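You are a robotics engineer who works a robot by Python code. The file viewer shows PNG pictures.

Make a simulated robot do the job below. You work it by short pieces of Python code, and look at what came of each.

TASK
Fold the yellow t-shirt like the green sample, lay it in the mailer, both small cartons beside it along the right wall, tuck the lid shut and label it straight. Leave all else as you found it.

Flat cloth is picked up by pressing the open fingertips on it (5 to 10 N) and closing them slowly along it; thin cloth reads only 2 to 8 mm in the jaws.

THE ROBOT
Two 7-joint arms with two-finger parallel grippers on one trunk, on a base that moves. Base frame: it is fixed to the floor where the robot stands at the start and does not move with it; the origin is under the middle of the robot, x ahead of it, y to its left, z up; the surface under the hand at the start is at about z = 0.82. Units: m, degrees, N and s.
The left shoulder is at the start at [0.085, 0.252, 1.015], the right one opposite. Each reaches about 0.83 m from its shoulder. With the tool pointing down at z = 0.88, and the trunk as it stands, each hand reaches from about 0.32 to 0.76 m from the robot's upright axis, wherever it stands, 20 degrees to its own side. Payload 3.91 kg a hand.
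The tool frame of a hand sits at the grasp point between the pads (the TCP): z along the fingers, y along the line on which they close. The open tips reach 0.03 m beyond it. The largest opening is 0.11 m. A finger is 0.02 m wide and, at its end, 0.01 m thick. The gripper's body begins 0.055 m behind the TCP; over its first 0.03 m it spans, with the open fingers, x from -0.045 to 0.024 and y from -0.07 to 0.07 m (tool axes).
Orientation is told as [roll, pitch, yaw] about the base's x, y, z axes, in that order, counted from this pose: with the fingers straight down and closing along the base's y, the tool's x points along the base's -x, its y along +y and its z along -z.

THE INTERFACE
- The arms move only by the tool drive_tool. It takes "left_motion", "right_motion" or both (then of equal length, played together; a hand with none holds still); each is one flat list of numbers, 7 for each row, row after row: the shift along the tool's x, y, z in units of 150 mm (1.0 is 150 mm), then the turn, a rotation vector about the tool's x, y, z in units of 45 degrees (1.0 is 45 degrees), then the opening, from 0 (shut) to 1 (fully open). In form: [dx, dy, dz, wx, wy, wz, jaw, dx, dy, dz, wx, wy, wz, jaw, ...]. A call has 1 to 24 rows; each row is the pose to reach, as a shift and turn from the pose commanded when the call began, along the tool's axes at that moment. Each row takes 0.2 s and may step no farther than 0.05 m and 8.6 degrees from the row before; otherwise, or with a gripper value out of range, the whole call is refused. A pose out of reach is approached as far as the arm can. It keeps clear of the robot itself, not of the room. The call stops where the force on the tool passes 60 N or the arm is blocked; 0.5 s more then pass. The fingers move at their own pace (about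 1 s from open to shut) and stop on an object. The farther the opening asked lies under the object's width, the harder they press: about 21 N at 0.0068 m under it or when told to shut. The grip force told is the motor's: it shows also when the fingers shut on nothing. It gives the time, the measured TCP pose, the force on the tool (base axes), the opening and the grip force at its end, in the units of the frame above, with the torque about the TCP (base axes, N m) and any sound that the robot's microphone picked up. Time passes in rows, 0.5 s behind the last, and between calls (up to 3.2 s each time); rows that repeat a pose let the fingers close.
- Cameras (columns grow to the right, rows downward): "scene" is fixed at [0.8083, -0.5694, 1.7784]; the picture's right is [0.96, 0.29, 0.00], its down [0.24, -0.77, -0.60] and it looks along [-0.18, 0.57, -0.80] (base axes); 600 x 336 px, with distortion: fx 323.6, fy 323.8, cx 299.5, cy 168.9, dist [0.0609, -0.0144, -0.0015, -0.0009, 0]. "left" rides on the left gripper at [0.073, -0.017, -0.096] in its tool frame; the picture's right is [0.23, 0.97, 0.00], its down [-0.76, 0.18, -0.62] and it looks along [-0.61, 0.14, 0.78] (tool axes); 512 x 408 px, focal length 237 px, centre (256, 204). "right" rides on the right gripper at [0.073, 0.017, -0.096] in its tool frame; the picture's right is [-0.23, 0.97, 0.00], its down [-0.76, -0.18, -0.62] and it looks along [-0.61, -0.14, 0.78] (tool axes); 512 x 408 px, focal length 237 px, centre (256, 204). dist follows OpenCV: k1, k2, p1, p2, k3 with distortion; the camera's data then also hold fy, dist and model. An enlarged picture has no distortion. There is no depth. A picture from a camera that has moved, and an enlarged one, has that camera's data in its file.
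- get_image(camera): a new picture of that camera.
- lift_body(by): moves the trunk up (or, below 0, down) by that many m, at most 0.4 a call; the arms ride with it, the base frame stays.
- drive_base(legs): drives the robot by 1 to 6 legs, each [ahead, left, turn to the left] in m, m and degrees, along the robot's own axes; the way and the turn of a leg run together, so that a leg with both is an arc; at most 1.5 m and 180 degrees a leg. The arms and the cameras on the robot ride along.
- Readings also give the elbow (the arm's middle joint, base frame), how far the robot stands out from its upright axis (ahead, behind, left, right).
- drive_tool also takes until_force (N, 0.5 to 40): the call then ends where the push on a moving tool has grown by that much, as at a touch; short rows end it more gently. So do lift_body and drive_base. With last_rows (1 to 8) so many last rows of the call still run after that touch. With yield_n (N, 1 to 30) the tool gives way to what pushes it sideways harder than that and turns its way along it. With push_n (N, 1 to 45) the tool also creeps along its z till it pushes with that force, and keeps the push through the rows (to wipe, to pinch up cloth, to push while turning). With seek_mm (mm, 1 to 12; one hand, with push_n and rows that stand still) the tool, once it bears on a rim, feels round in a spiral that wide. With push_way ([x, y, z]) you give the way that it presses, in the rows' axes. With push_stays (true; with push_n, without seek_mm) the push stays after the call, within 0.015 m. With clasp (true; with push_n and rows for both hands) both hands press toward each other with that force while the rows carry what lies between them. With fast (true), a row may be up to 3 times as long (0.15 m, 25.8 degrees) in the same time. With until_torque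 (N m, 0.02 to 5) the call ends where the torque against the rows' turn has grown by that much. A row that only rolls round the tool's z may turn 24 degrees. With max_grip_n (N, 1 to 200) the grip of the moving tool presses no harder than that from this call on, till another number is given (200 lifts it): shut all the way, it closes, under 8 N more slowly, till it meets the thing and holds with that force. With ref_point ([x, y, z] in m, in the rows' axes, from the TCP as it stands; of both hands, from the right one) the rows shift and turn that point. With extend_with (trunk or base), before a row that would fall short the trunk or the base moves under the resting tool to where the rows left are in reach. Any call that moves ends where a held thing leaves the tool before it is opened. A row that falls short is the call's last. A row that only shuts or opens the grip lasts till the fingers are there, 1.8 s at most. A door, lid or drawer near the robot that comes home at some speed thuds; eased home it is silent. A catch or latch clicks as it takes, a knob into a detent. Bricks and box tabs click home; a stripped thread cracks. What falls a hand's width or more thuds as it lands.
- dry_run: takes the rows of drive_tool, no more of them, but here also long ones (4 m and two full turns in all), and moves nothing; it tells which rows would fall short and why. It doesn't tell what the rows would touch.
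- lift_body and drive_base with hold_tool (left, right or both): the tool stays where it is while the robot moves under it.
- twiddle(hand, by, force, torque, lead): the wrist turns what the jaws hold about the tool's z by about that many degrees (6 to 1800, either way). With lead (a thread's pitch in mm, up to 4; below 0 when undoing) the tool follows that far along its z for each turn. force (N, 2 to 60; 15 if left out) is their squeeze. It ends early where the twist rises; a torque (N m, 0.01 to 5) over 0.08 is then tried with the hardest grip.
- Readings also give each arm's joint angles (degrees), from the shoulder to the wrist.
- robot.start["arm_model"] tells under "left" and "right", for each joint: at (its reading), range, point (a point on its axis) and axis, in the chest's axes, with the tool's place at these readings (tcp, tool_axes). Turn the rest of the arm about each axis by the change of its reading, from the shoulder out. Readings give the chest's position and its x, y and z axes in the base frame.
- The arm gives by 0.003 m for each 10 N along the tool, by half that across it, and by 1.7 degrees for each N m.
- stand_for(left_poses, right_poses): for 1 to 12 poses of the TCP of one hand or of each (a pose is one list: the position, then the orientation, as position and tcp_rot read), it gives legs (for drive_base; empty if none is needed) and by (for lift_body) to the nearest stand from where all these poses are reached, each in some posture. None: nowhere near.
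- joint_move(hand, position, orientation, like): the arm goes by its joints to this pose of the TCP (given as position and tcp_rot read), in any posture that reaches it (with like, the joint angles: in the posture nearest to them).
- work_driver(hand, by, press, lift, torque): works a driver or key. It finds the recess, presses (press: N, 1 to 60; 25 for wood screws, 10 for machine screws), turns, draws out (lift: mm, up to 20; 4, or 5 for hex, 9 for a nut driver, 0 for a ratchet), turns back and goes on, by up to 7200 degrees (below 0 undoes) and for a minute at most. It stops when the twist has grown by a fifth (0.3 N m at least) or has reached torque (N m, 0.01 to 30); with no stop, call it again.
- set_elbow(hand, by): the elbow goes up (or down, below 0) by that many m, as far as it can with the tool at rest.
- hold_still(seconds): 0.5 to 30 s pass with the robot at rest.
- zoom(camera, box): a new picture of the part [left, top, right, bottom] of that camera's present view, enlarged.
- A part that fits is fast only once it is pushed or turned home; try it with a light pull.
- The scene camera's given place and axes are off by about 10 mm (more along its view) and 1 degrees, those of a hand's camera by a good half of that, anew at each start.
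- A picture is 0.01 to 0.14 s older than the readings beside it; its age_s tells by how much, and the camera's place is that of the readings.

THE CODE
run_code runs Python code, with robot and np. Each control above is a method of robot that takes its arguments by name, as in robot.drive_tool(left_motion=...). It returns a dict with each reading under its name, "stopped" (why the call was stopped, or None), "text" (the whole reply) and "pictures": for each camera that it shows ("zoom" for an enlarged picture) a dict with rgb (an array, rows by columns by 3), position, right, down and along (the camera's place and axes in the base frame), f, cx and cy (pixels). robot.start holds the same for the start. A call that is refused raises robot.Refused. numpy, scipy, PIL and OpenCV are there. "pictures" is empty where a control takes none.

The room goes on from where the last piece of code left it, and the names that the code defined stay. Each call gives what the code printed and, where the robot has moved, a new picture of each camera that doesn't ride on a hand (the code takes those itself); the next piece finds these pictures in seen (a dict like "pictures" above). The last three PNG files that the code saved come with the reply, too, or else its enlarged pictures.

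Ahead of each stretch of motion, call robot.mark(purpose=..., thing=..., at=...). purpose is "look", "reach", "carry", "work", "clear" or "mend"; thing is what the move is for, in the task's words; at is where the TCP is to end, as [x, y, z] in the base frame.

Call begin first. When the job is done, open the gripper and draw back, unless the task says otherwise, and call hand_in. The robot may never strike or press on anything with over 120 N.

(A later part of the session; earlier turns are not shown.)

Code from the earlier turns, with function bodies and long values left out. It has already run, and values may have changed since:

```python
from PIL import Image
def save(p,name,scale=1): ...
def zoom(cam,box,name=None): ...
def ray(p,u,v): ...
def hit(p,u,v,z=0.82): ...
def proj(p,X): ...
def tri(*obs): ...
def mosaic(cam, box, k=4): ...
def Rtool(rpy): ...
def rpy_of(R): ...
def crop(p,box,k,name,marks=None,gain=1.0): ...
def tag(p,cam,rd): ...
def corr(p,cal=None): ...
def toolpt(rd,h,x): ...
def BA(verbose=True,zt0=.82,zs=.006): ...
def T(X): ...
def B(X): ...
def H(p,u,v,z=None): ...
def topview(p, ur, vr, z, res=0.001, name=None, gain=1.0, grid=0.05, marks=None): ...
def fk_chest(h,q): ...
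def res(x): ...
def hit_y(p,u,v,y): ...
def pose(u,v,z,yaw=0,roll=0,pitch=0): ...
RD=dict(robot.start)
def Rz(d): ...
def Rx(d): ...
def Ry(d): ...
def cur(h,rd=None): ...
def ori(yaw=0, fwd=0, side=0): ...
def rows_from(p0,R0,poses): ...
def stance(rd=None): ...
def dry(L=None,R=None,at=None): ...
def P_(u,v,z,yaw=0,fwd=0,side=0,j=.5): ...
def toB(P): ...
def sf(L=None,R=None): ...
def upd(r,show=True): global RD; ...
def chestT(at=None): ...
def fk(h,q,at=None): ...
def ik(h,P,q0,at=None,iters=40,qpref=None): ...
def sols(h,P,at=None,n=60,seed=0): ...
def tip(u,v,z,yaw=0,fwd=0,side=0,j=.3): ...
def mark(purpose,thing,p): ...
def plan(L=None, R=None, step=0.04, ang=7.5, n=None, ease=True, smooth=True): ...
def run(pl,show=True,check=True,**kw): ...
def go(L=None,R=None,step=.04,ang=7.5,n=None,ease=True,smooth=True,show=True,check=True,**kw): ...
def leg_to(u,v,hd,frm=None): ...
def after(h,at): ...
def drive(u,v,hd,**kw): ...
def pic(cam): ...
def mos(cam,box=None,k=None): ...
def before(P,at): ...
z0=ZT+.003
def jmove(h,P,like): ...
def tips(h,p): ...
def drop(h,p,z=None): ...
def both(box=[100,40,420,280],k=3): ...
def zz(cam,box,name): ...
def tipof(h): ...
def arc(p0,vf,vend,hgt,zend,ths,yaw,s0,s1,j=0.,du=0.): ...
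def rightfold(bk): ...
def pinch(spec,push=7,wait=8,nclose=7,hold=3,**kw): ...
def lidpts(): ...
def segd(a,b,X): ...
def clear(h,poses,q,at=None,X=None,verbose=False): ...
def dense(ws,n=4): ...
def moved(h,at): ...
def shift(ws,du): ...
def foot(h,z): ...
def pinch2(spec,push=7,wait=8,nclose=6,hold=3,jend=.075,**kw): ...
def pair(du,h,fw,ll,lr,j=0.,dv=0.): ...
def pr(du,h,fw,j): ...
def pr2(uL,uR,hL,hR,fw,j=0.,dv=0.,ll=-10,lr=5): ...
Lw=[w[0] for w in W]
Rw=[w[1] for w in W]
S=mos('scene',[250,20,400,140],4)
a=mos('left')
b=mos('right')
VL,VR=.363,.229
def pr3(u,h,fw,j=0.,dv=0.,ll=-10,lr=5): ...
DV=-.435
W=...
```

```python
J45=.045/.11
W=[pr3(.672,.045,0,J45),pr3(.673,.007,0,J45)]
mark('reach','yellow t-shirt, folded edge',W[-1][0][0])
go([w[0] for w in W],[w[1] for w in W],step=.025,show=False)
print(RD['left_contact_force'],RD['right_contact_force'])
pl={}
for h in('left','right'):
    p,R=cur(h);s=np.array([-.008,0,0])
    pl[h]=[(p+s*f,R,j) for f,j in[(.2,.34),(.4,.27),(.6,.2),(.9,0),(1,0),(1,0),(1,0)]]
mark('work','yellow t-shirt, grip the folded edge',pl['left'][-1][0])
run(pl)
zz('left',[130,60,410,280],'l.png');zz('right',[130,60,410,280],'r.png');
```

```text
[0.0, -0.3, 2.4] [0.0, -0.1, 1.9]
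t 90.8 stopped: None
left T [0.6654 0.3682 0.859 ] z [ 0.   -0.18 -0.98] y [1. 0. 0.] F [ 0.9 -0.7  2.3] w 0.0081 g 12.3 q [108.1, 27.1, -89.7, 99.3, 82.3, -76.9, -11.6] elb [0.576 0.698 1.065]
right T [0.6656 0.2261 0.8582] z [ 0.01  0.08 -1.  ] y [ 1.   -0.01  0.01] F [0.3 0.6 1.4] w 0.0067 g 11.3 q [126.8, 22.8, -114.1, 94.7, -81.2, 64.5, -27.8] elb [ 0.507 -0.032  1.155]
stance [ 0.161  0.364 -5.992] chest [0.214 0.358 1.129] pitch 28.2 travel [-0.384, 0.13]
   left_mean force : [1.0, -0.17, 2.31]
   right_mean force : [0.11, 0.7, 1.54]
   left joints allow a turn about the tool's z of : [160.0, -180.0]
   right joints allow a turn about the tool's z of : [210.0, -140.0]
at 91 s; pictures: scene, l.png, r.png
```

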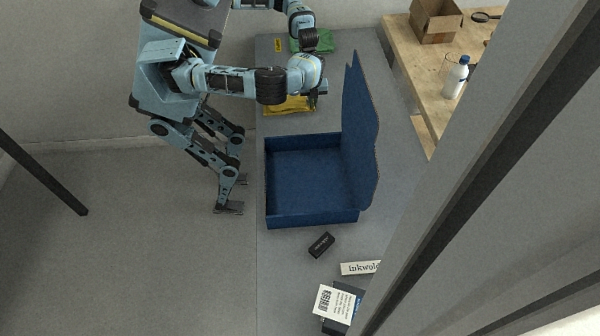

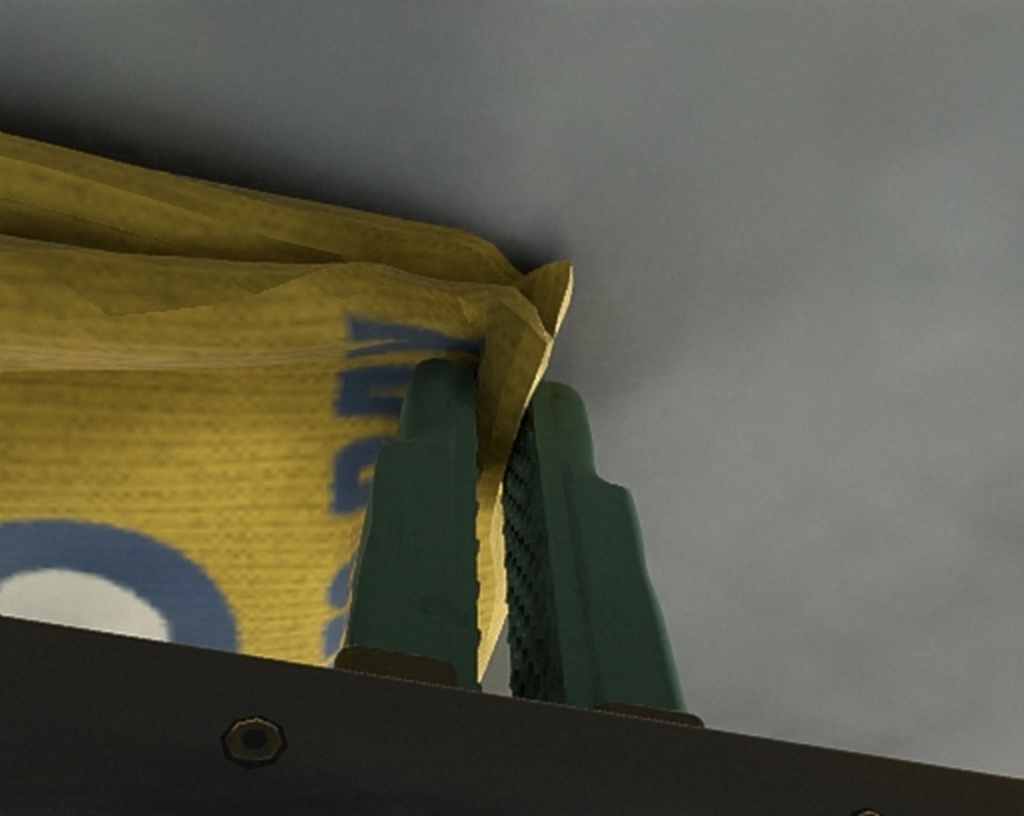

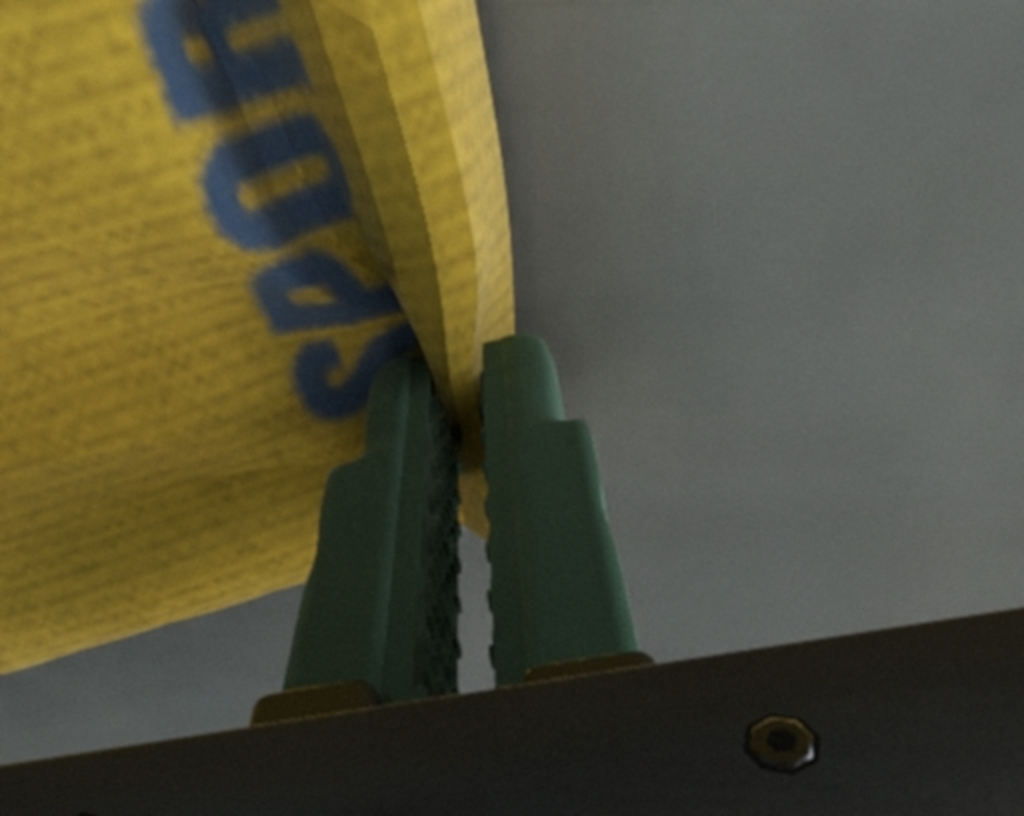

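```python
W=[pr3(.655,.035,0),pr3(.615,.11,0),pr3(.592,.21,0),pr3(.59,.325,0)]
mark('carry','yellow t-shirt',W[-1][0][0])
go([w[0] for w in W],[w[1] for w in W],step=.028)
S=mos('scene',[240,0,400,140],4);save(S,'s.png',1.6)
save(pic('left'),'l.png',2);save(pic('right'),'r.png',2)
```

```text
t 93.8 stopped: None
left T [0.5896 0.3661 1.1754] z [-0.   -0.17 -0.99] y [ 1. -0. -0.] F [-0.3 -0.3 -0.7] w 0.0078 g 10.8 q [138.3, 23.4, -71.8, 99.4, 114.4, -101.6, -0.2] elb [0.562 0.681 1.238]
right T [0.589  0.2263 1.1768] z [ 0.    0.08 -1.  ] y [1. 0. 0.] F [ 0.2  0.5 -0.2] w 0.0067 g 11.6 q [153.8, 28.1, -92.8, 97.2, -54.9, 95.2, -24.8] elb [ 0.44  -0.051  1.298]
stance [ 0.161  0.364 -5.992] chest [0.214 0.358 1.13 ] pitch 28.2 travel [-0.384, 0.13]
   left joints allow a turn about the tool's z of : [170.0, -190.0]
   right joints allow a turn about the tool's z of : [200.0, -150.0]
at 95 s; pictures: scene, s.png, l.png, r.png
```

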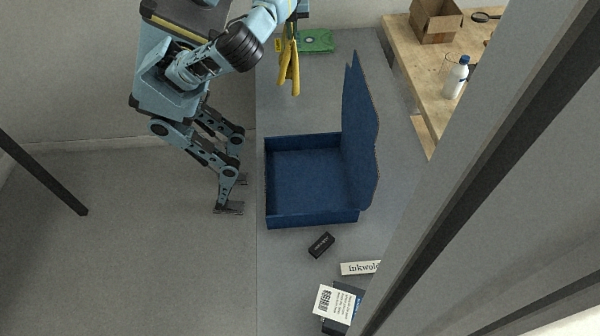

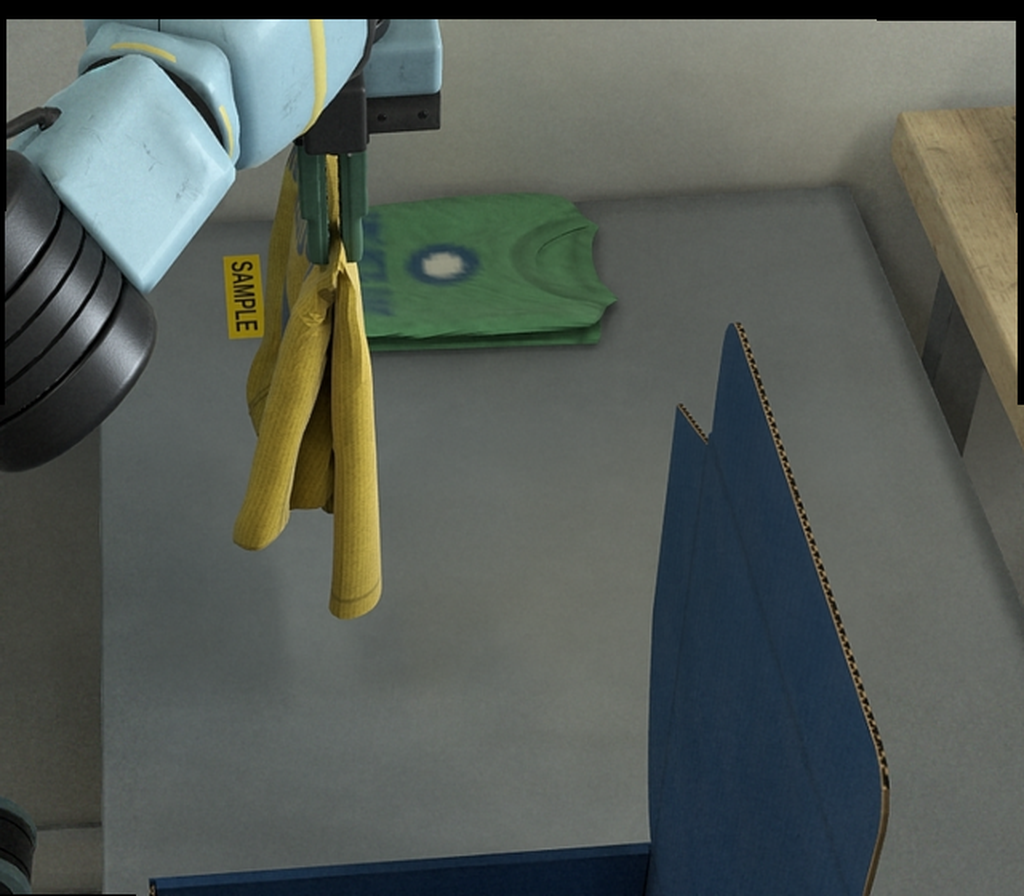

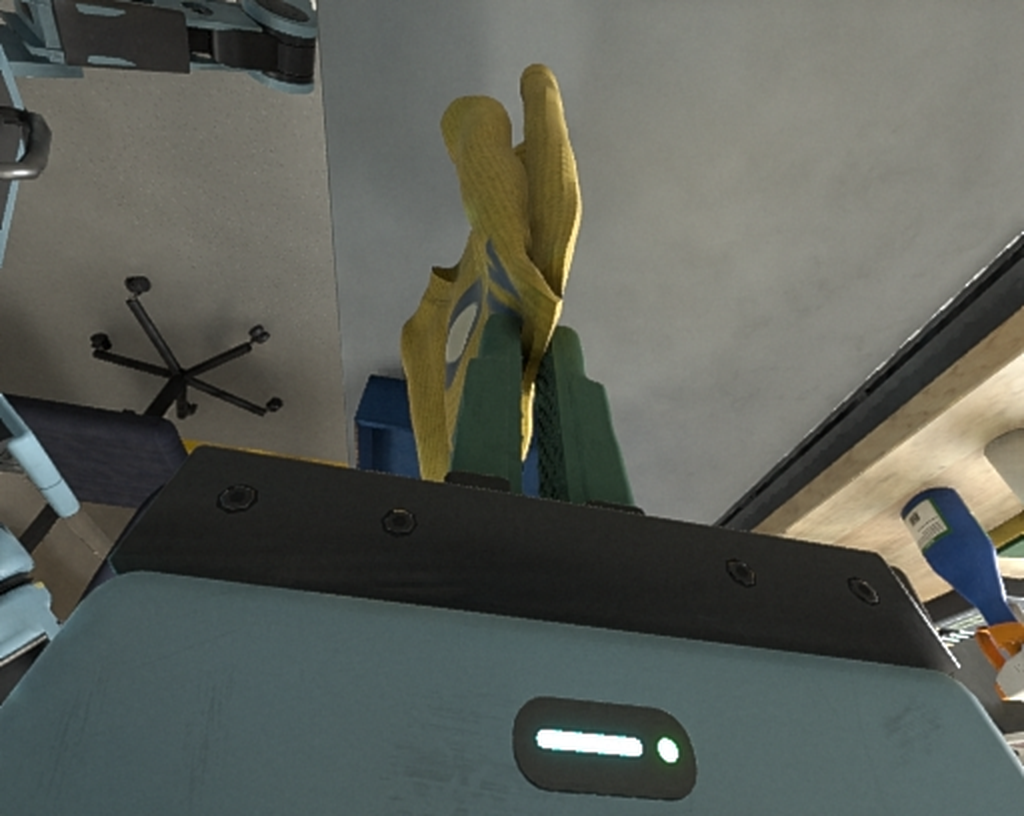

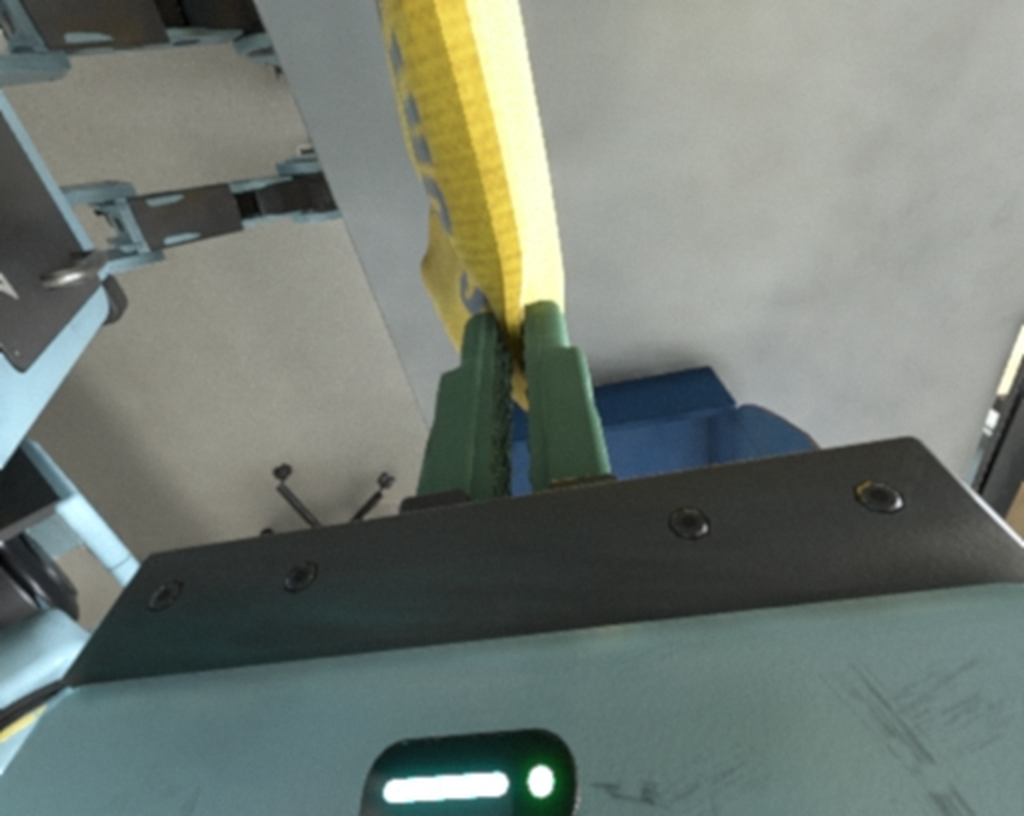

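```python
A=pic('left')
def Hv(p,u,v,vv):
    o,d=ray(corr(p),u,v);o=T(o);d=T(d);return o+d*(vv-o[1])/d[1]
def Hu(p,u,v,uu):
    o,d=ray(corr(p),u,v);o=T(o);d=T(d);return o+d*(uu-o[0])/d[0]
print('hem',Hv(S,355/1.6,617/1.6,.2),'shoulder',Hv(S,250/1.6,549/1.6,.213))
print('chair',[H(A,u/2,v/2,.03).round(2) for u,v in[(137,285),(100,343),(259,333),(274,405)]],[H(A,u/2,v/2,z).round(2) for u,v in[(165,420),(0,397)] for z in(.5,.6)])
u,v,hd=stance()
# hands to end square to the mailer, their middle at u=0.545, v=-0.137
mid=(tipof('left')+tipof('right'))/2
AT=(u+.545-mid[0],v-.137-mid[1],hd);print(AT)
mark('carry','yellow t-shirt',after('left',AT))
drive(*AT);print(tipof('left'),tipof('right'))
S=mos('scene',[240,40,400,240],4);save(S,'s.png',1.3)
save(pic('left'),'l.png',2)
```

```text
hem [0.5948 0.2    0.9132] shoulder [0.5314 0.213  0.9614]
chair [array([-0.46, -0.62,  0.03]), array([-0.68, -0.92,  0.03]), array([-0.11, -0.73,  0.03]), array([-0.11, -1.1 ,  0.03])] [array([-0.14, -0.65,  0.5 ]), array([-0.05, -0.5 ,  0.6 ]), array([-0.54, -0.67,  0.5 ]), array([-0.39, -0.52,  0.6 ])]
(np.float64(0.11709879069505247), np.float64(-0.06763769579001949), np.float64(-5.9921647043369575))
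t 99.0 stopped: None
left T [ 0.5475 -0.0544  1.1746] z [-0.   -0.17 -0.99] y [ 1.    0.01 -0.  ] F [ 0.  -0.4 -0.8] w 0.0078 g 10.8 q [138.3, 23.4, -71.8, 99.4, 114.3, -101.6, -0.1] elb [0.517 0.261 1.238]
right T [ 0.548  -0.1948  1.1759] z [-0.    0.09 -1.  ] y [1.   0.01 0.  ] F [-0.1  0.  -0.1] w 0.0067 g 11.6 q [153.7, 28.1, -92.9, 97.3, -54.9, 95.2, -24.8] elb [ 0.401 -0.473  1.298]
stance [ 0.121 -0.062 -5.792] chest [ 0.171 -0.066  1.13 ] pitch 28.2 travel [-0.385, 0.13]
[ 0.5475 -0.0595  1.145 ] [ 0.5479 -0.1922  1.146 ]
at 100 s; pictures: scene, s.png, l.png
```

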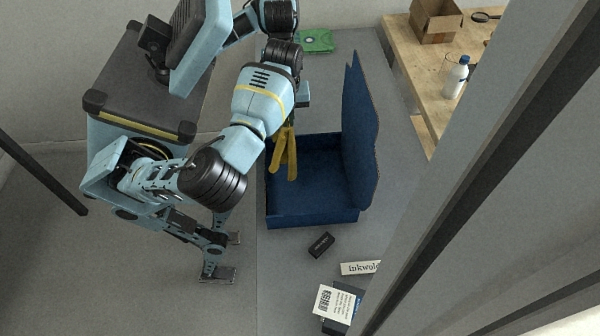

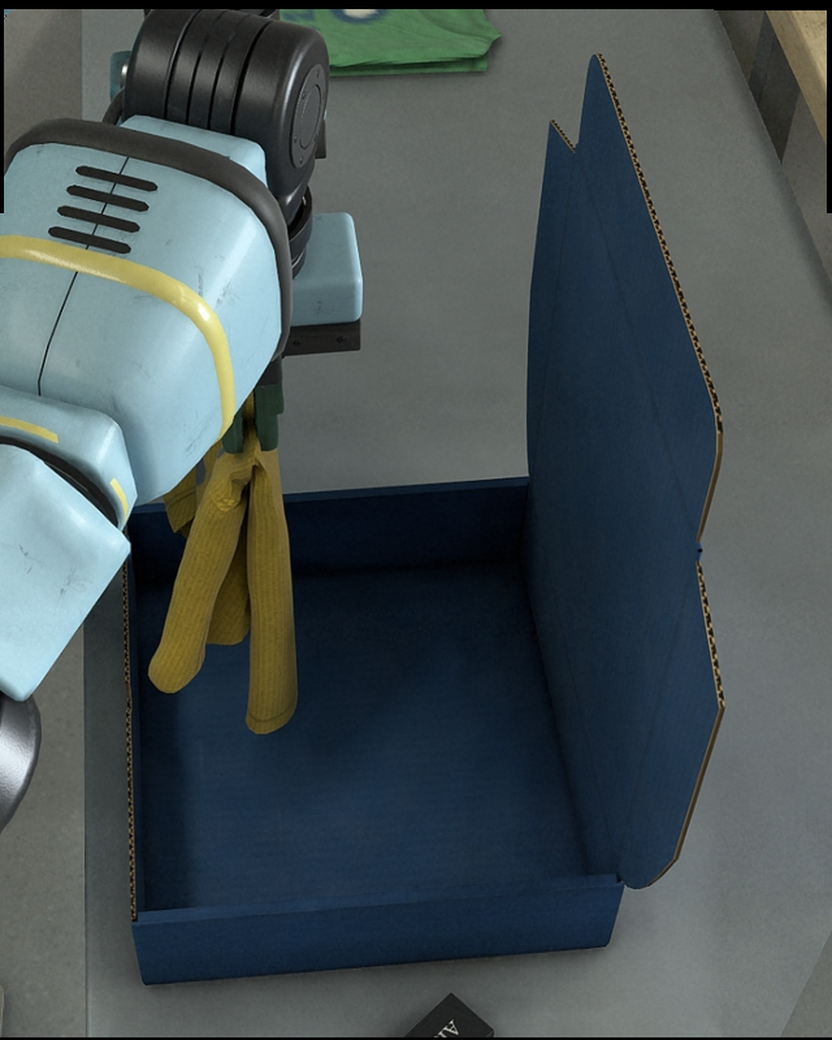

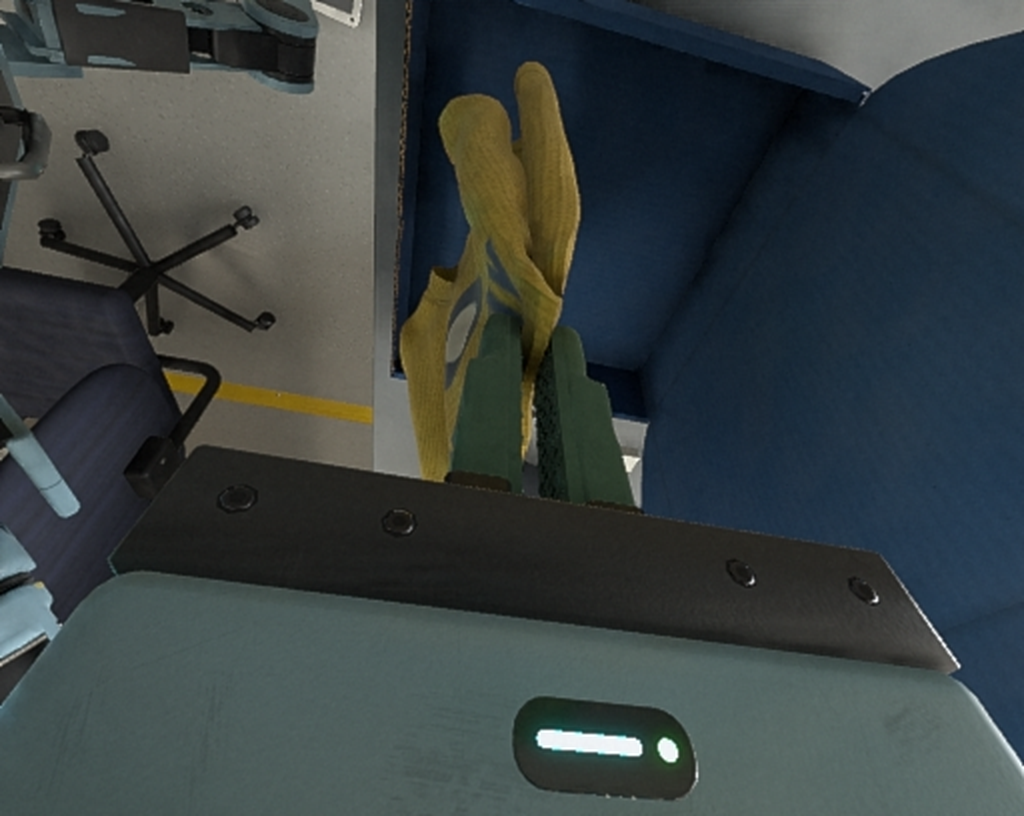

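```python
VL,VR=-.070,-.204
W=[pr3(.546,.275,0),pr3(.535,.245,-2),pr3(.494,.24,-8)]
W2=[pr3(.512,.214,-5),pr3(.565,.162,3),pr3(.635,.092,13),pr3(.69,.038,21),pr3(.712,.016,24)]
print(dry([w[0] for w in W+W2],[w[1] for w in W+W2])['text'])
mark('carry','yellow t-shirt',W[-1][0][0])
go([w[0] for w in W],[w[1] for w in W],step=.02)
S=mos('scene',[240,60,400,240],4);save(S,'s.png',1.4)
save(pic('left'),'l.png',2)
```

```text
every row is in reach
t 102.2 stopped: None
left T [ 0.4984 -0.0643  1.0903] z [-0.14 -0.17 -0.97] y [ 0.99 -0.02 -0.14] F [-0.4 -0.1 -0.8] w 0.0078 g 11.1 q [130.0, 24.6, -74.8, 111.9, 114.7, -93.3, 7.0] elb [0.53  0.265 1.191]
right T [ 0.4974 -0.205   1.0908] z [-0.14  0.09 -0.99] y [ 0.99  0.01 -0.14] F [ 0.2  0.5 -0.1] w 0.0067 g 11.1 q [147.7, 34.2, -95.8, 112.8, -54.3, 88.6, -18.7] elb [ 0.403 -0.504  1.26 ]
stance [ 0.121 -0.062 -5.792] chest [ 0.172 -0.065  1.129] pitch 28.3 travel [-0.385, 0.13]
   left joints allow a turn about the tool's z of : [180.0, -190.0]
   right joints allow a turn about the tool's z of : [200.0, -160.0]
at 103 s; pictures: scene, s.png, l.png
```

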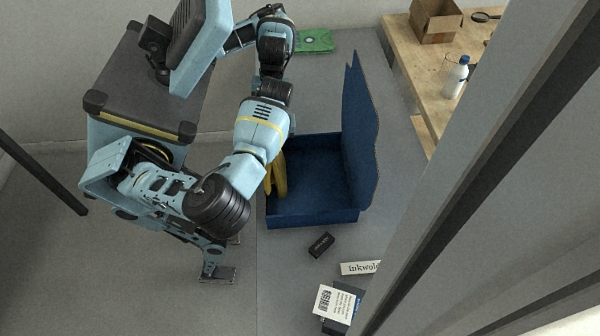

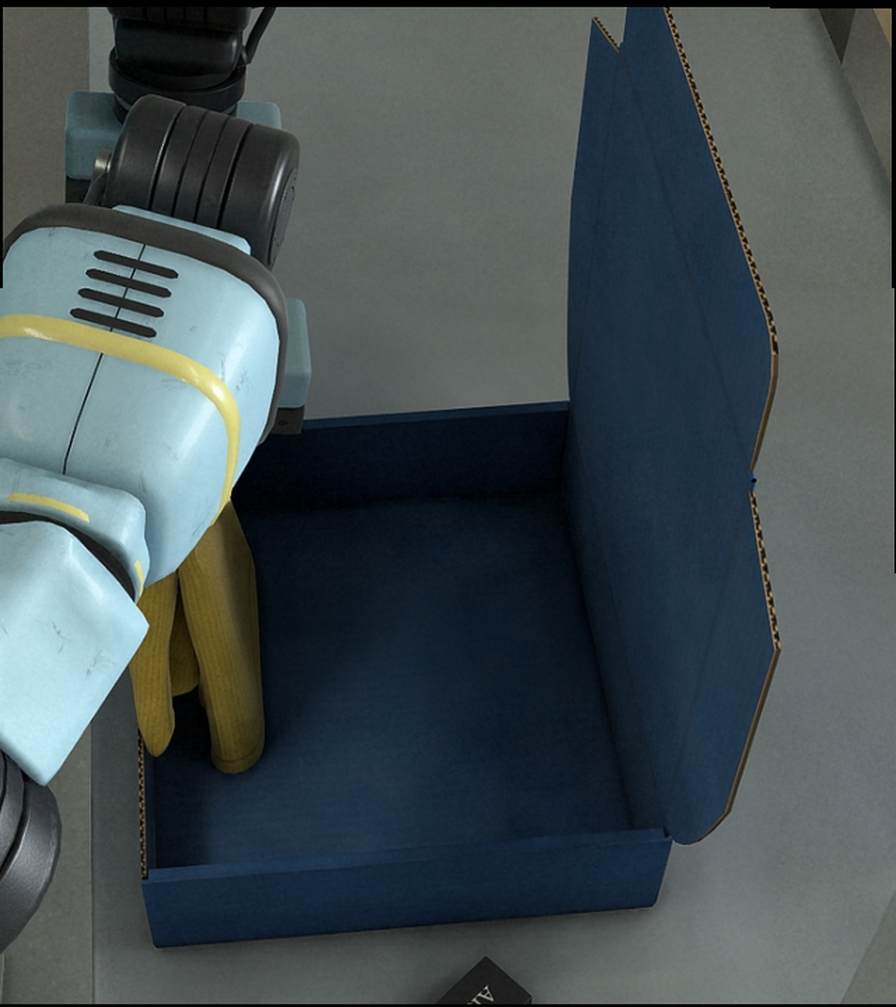

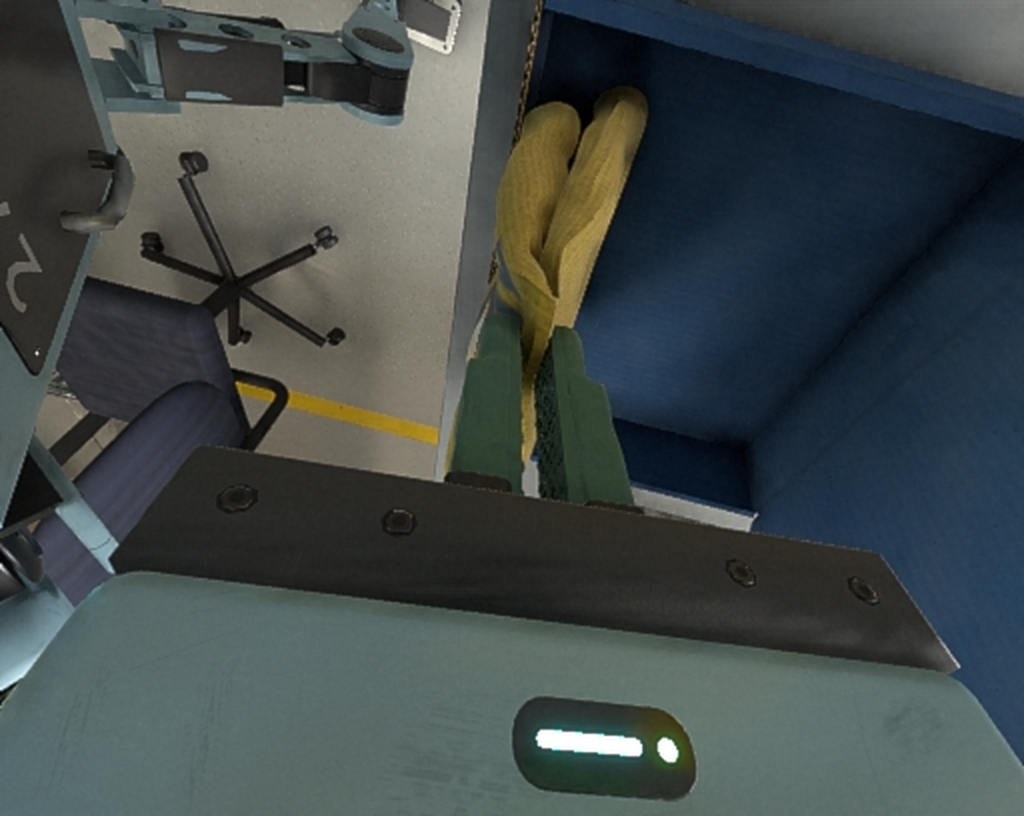

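```python
A=pic('left')
print('hem right corner',Hv(S,235/1.4,772/1.4,-.232),'floor pt',H(S,235/1.4,772/1.4,z0))
print('hem left corner',Hv(A,628/2,88/2,-.044),H(A,628/2,88/2,z0),H(A,628/2,88/2,z0+.015))
zz('left',[230,10,360,130],'l.png');
z=robot.zoom(camera='scene',box=[255,165,315,215])['pictures']['zoom'];Image.fromarray(np.clip(z['rgb']*1.8,0,255).astype(np.uint8)).resize((1200,664)).save('s.png')
```

```text
hem right corner [ 0.513  -0.232   0.8356] floor pt [ 0.5127 -0.2229  0.8212]
hem left corner [ 0.5146 -0.044   0.8169] [ 0.5143 -0.0431  0.8212] [ 0.5134 -0.0402  0.8362]
at 103 s; pictures: l.png, s.png
```

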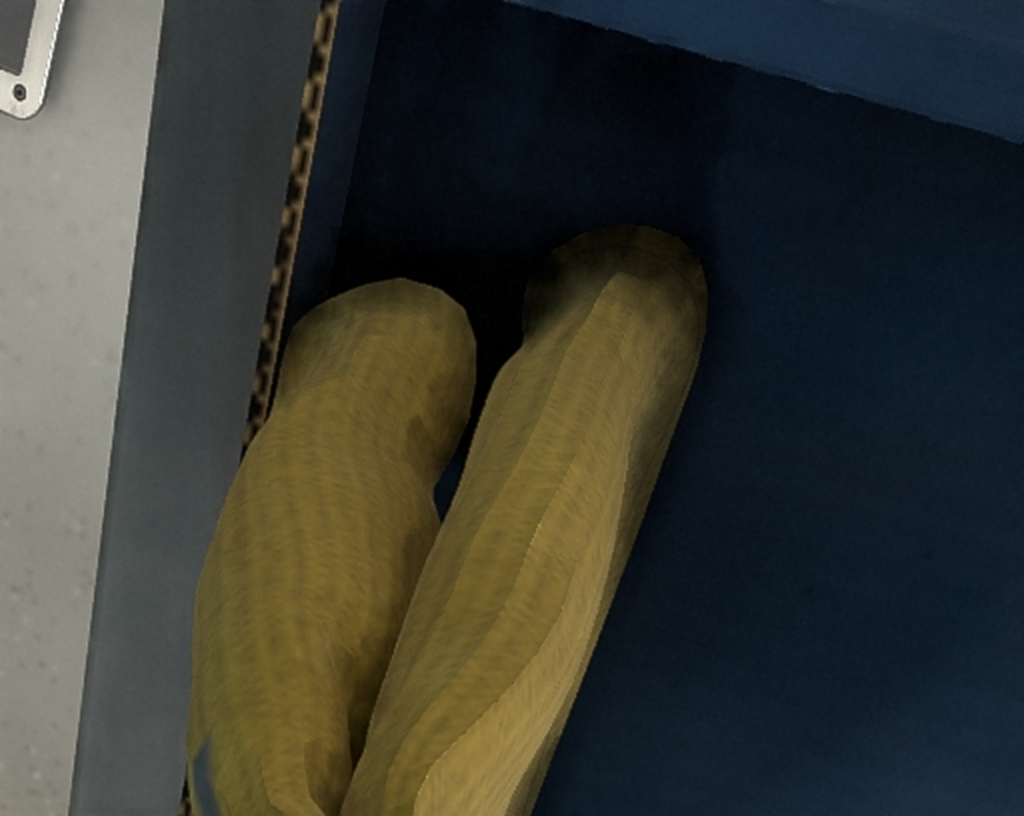

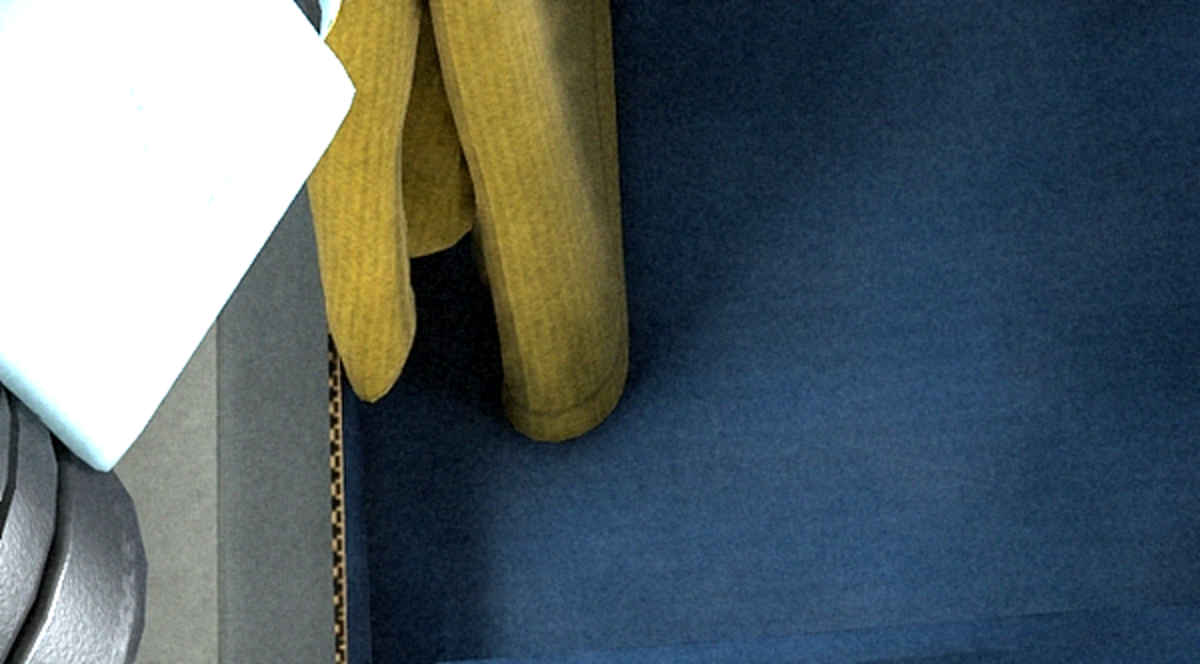

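```python
W=[pr3(.497,.223,-7),pr3(.53,.21,-2),pr3(.57,.18,4),pr3(.615,.128,11)]
mark('carry','yellow t-shirt',pr3(.71,.016,24)[0][0])
go([w[0] for w in W],[w[1] for w in W],step=.02,show=False)
S=mos('scene',[240,100,400,240],4);Image.fromarray(np.clip(S['rgb']*1.5,0,255).astype(np.uint8)).resize((1120,980)).save('s.png')
A=pic('left');save(A,'l.png',2);save(pic('right'),'r.png',2)
```

```text
at 105 s; pictures: scene, s.png, l.png, r.png
```

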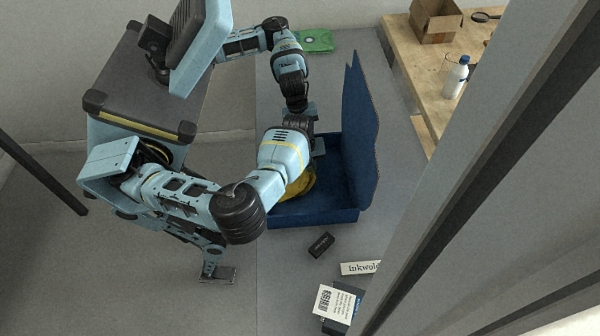

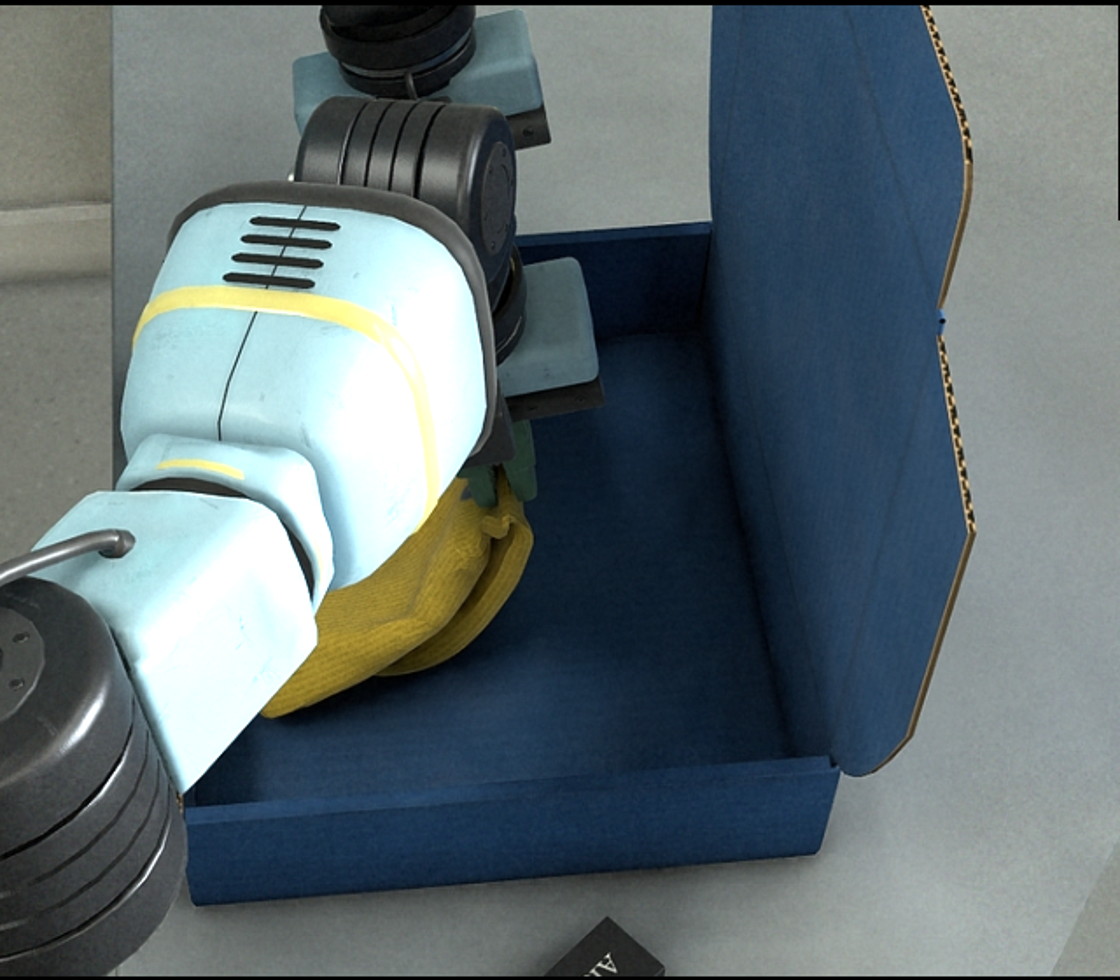

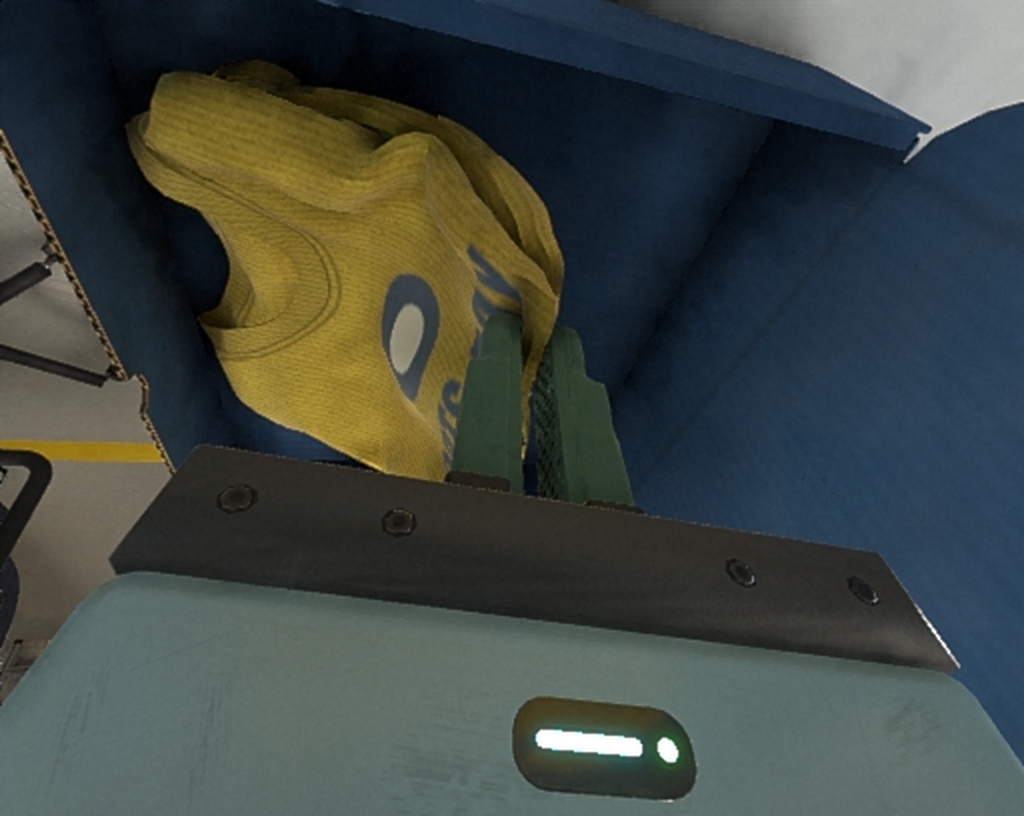

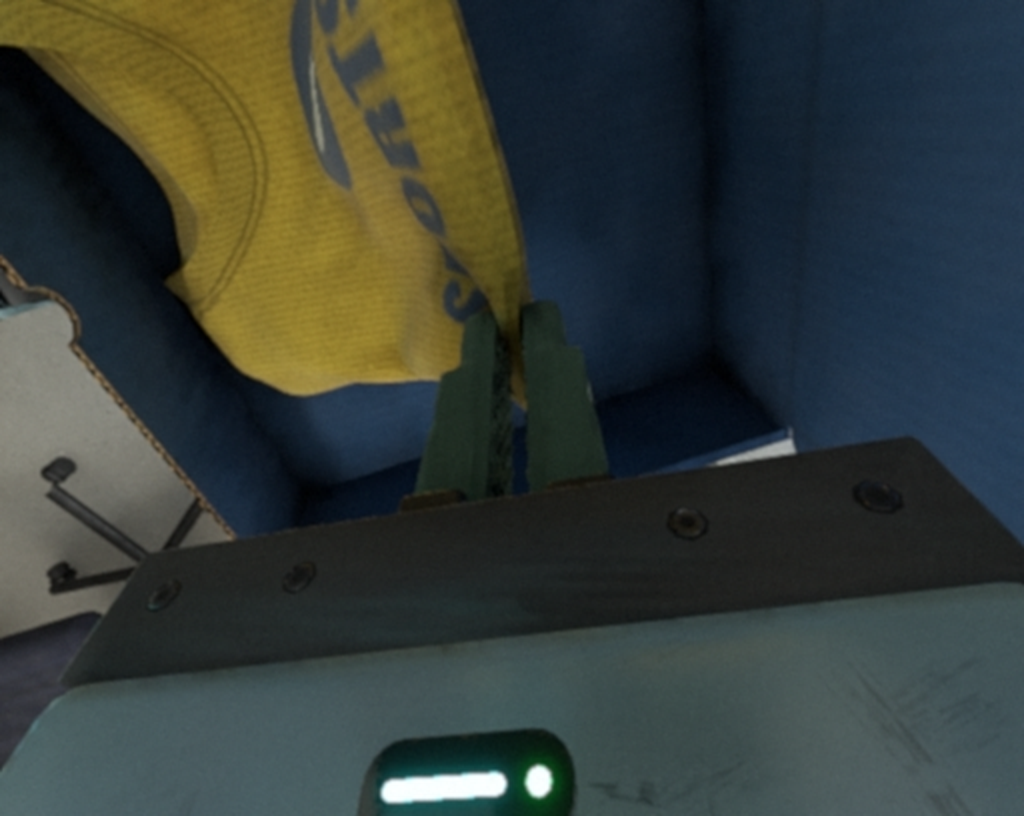

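```python
print('hem',H(A,250/2,65/2,z0+.012),'collar',H(A,127/2,126/2,z0+.01),H(A,200/2,318/2,z0+.01))
W=[pr3(.66,.085,17),pr3(.70,.045,22),pr3(.72,.02,25)]
mark('carry','yellow t-shirt',W[-1][0][0])
go([w[0] for w in W],[w[1] for w in W],step=.02)
def bright(p,name,g=1.5,k=1.0):
    im=Image.fromarray(np.clip(p['rgb'].astype(float)*g,0,255).astype(np.uint8));im.resize((int(im.width*k),int(im.height*k)),Image.LANCZOS).save(name)
S=mos('scene',[240,100,400,240],4);bright(S,'s.png',1.5,1.7)
A=pic('left');bright(A,'l.png',1.2,2);bright(pic('right'),'r.png',1.2,2)
```

```text
hem [ 0.5152 -0.0442  0.8332] collar [ 0.4654 -0.0766  0.8312] [ 0.4713 -0.1747  0.8312]
t 107.8 stopped: None
left T [ 0.7073 -0.0651  0.8685] z [ 0.43 -0.15 -0.89] y [0.9  0.07 0.42] F [ 0.5 -0.6  0.1] w 0.0072 g 10.7 q [112.6, 23.3, -96.6, 95.7, 59.3, -69.0, -2.6] elb [0.539 0.256 1.085]
right T [ 0.7066 -0.2063  0.8686] z [ 0.43  0.08 -0.9 ] y [ 0.9  -0.04  0.42] F [-0.3  0.4  0.4] w 0.0064 g 10.3 q [124.8, 24.8, -112.8, 94.6, -109.6, 55.4, -15.4] elb [ 0.464 -0.463  1.144]
stance [ 0.121 -0.062 -5.792] chest [ 0.171 -0.065  1.129] pitch 28.2 travel [-0.385, 0.13]
   left joints allow a turn about the tool's z of : [180.0, -230.0]
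   right joints allow a turn about the tool's z of : [230.0, -160.0]
at 108 s; pictures: scene, s.png, l.png, r.png
```

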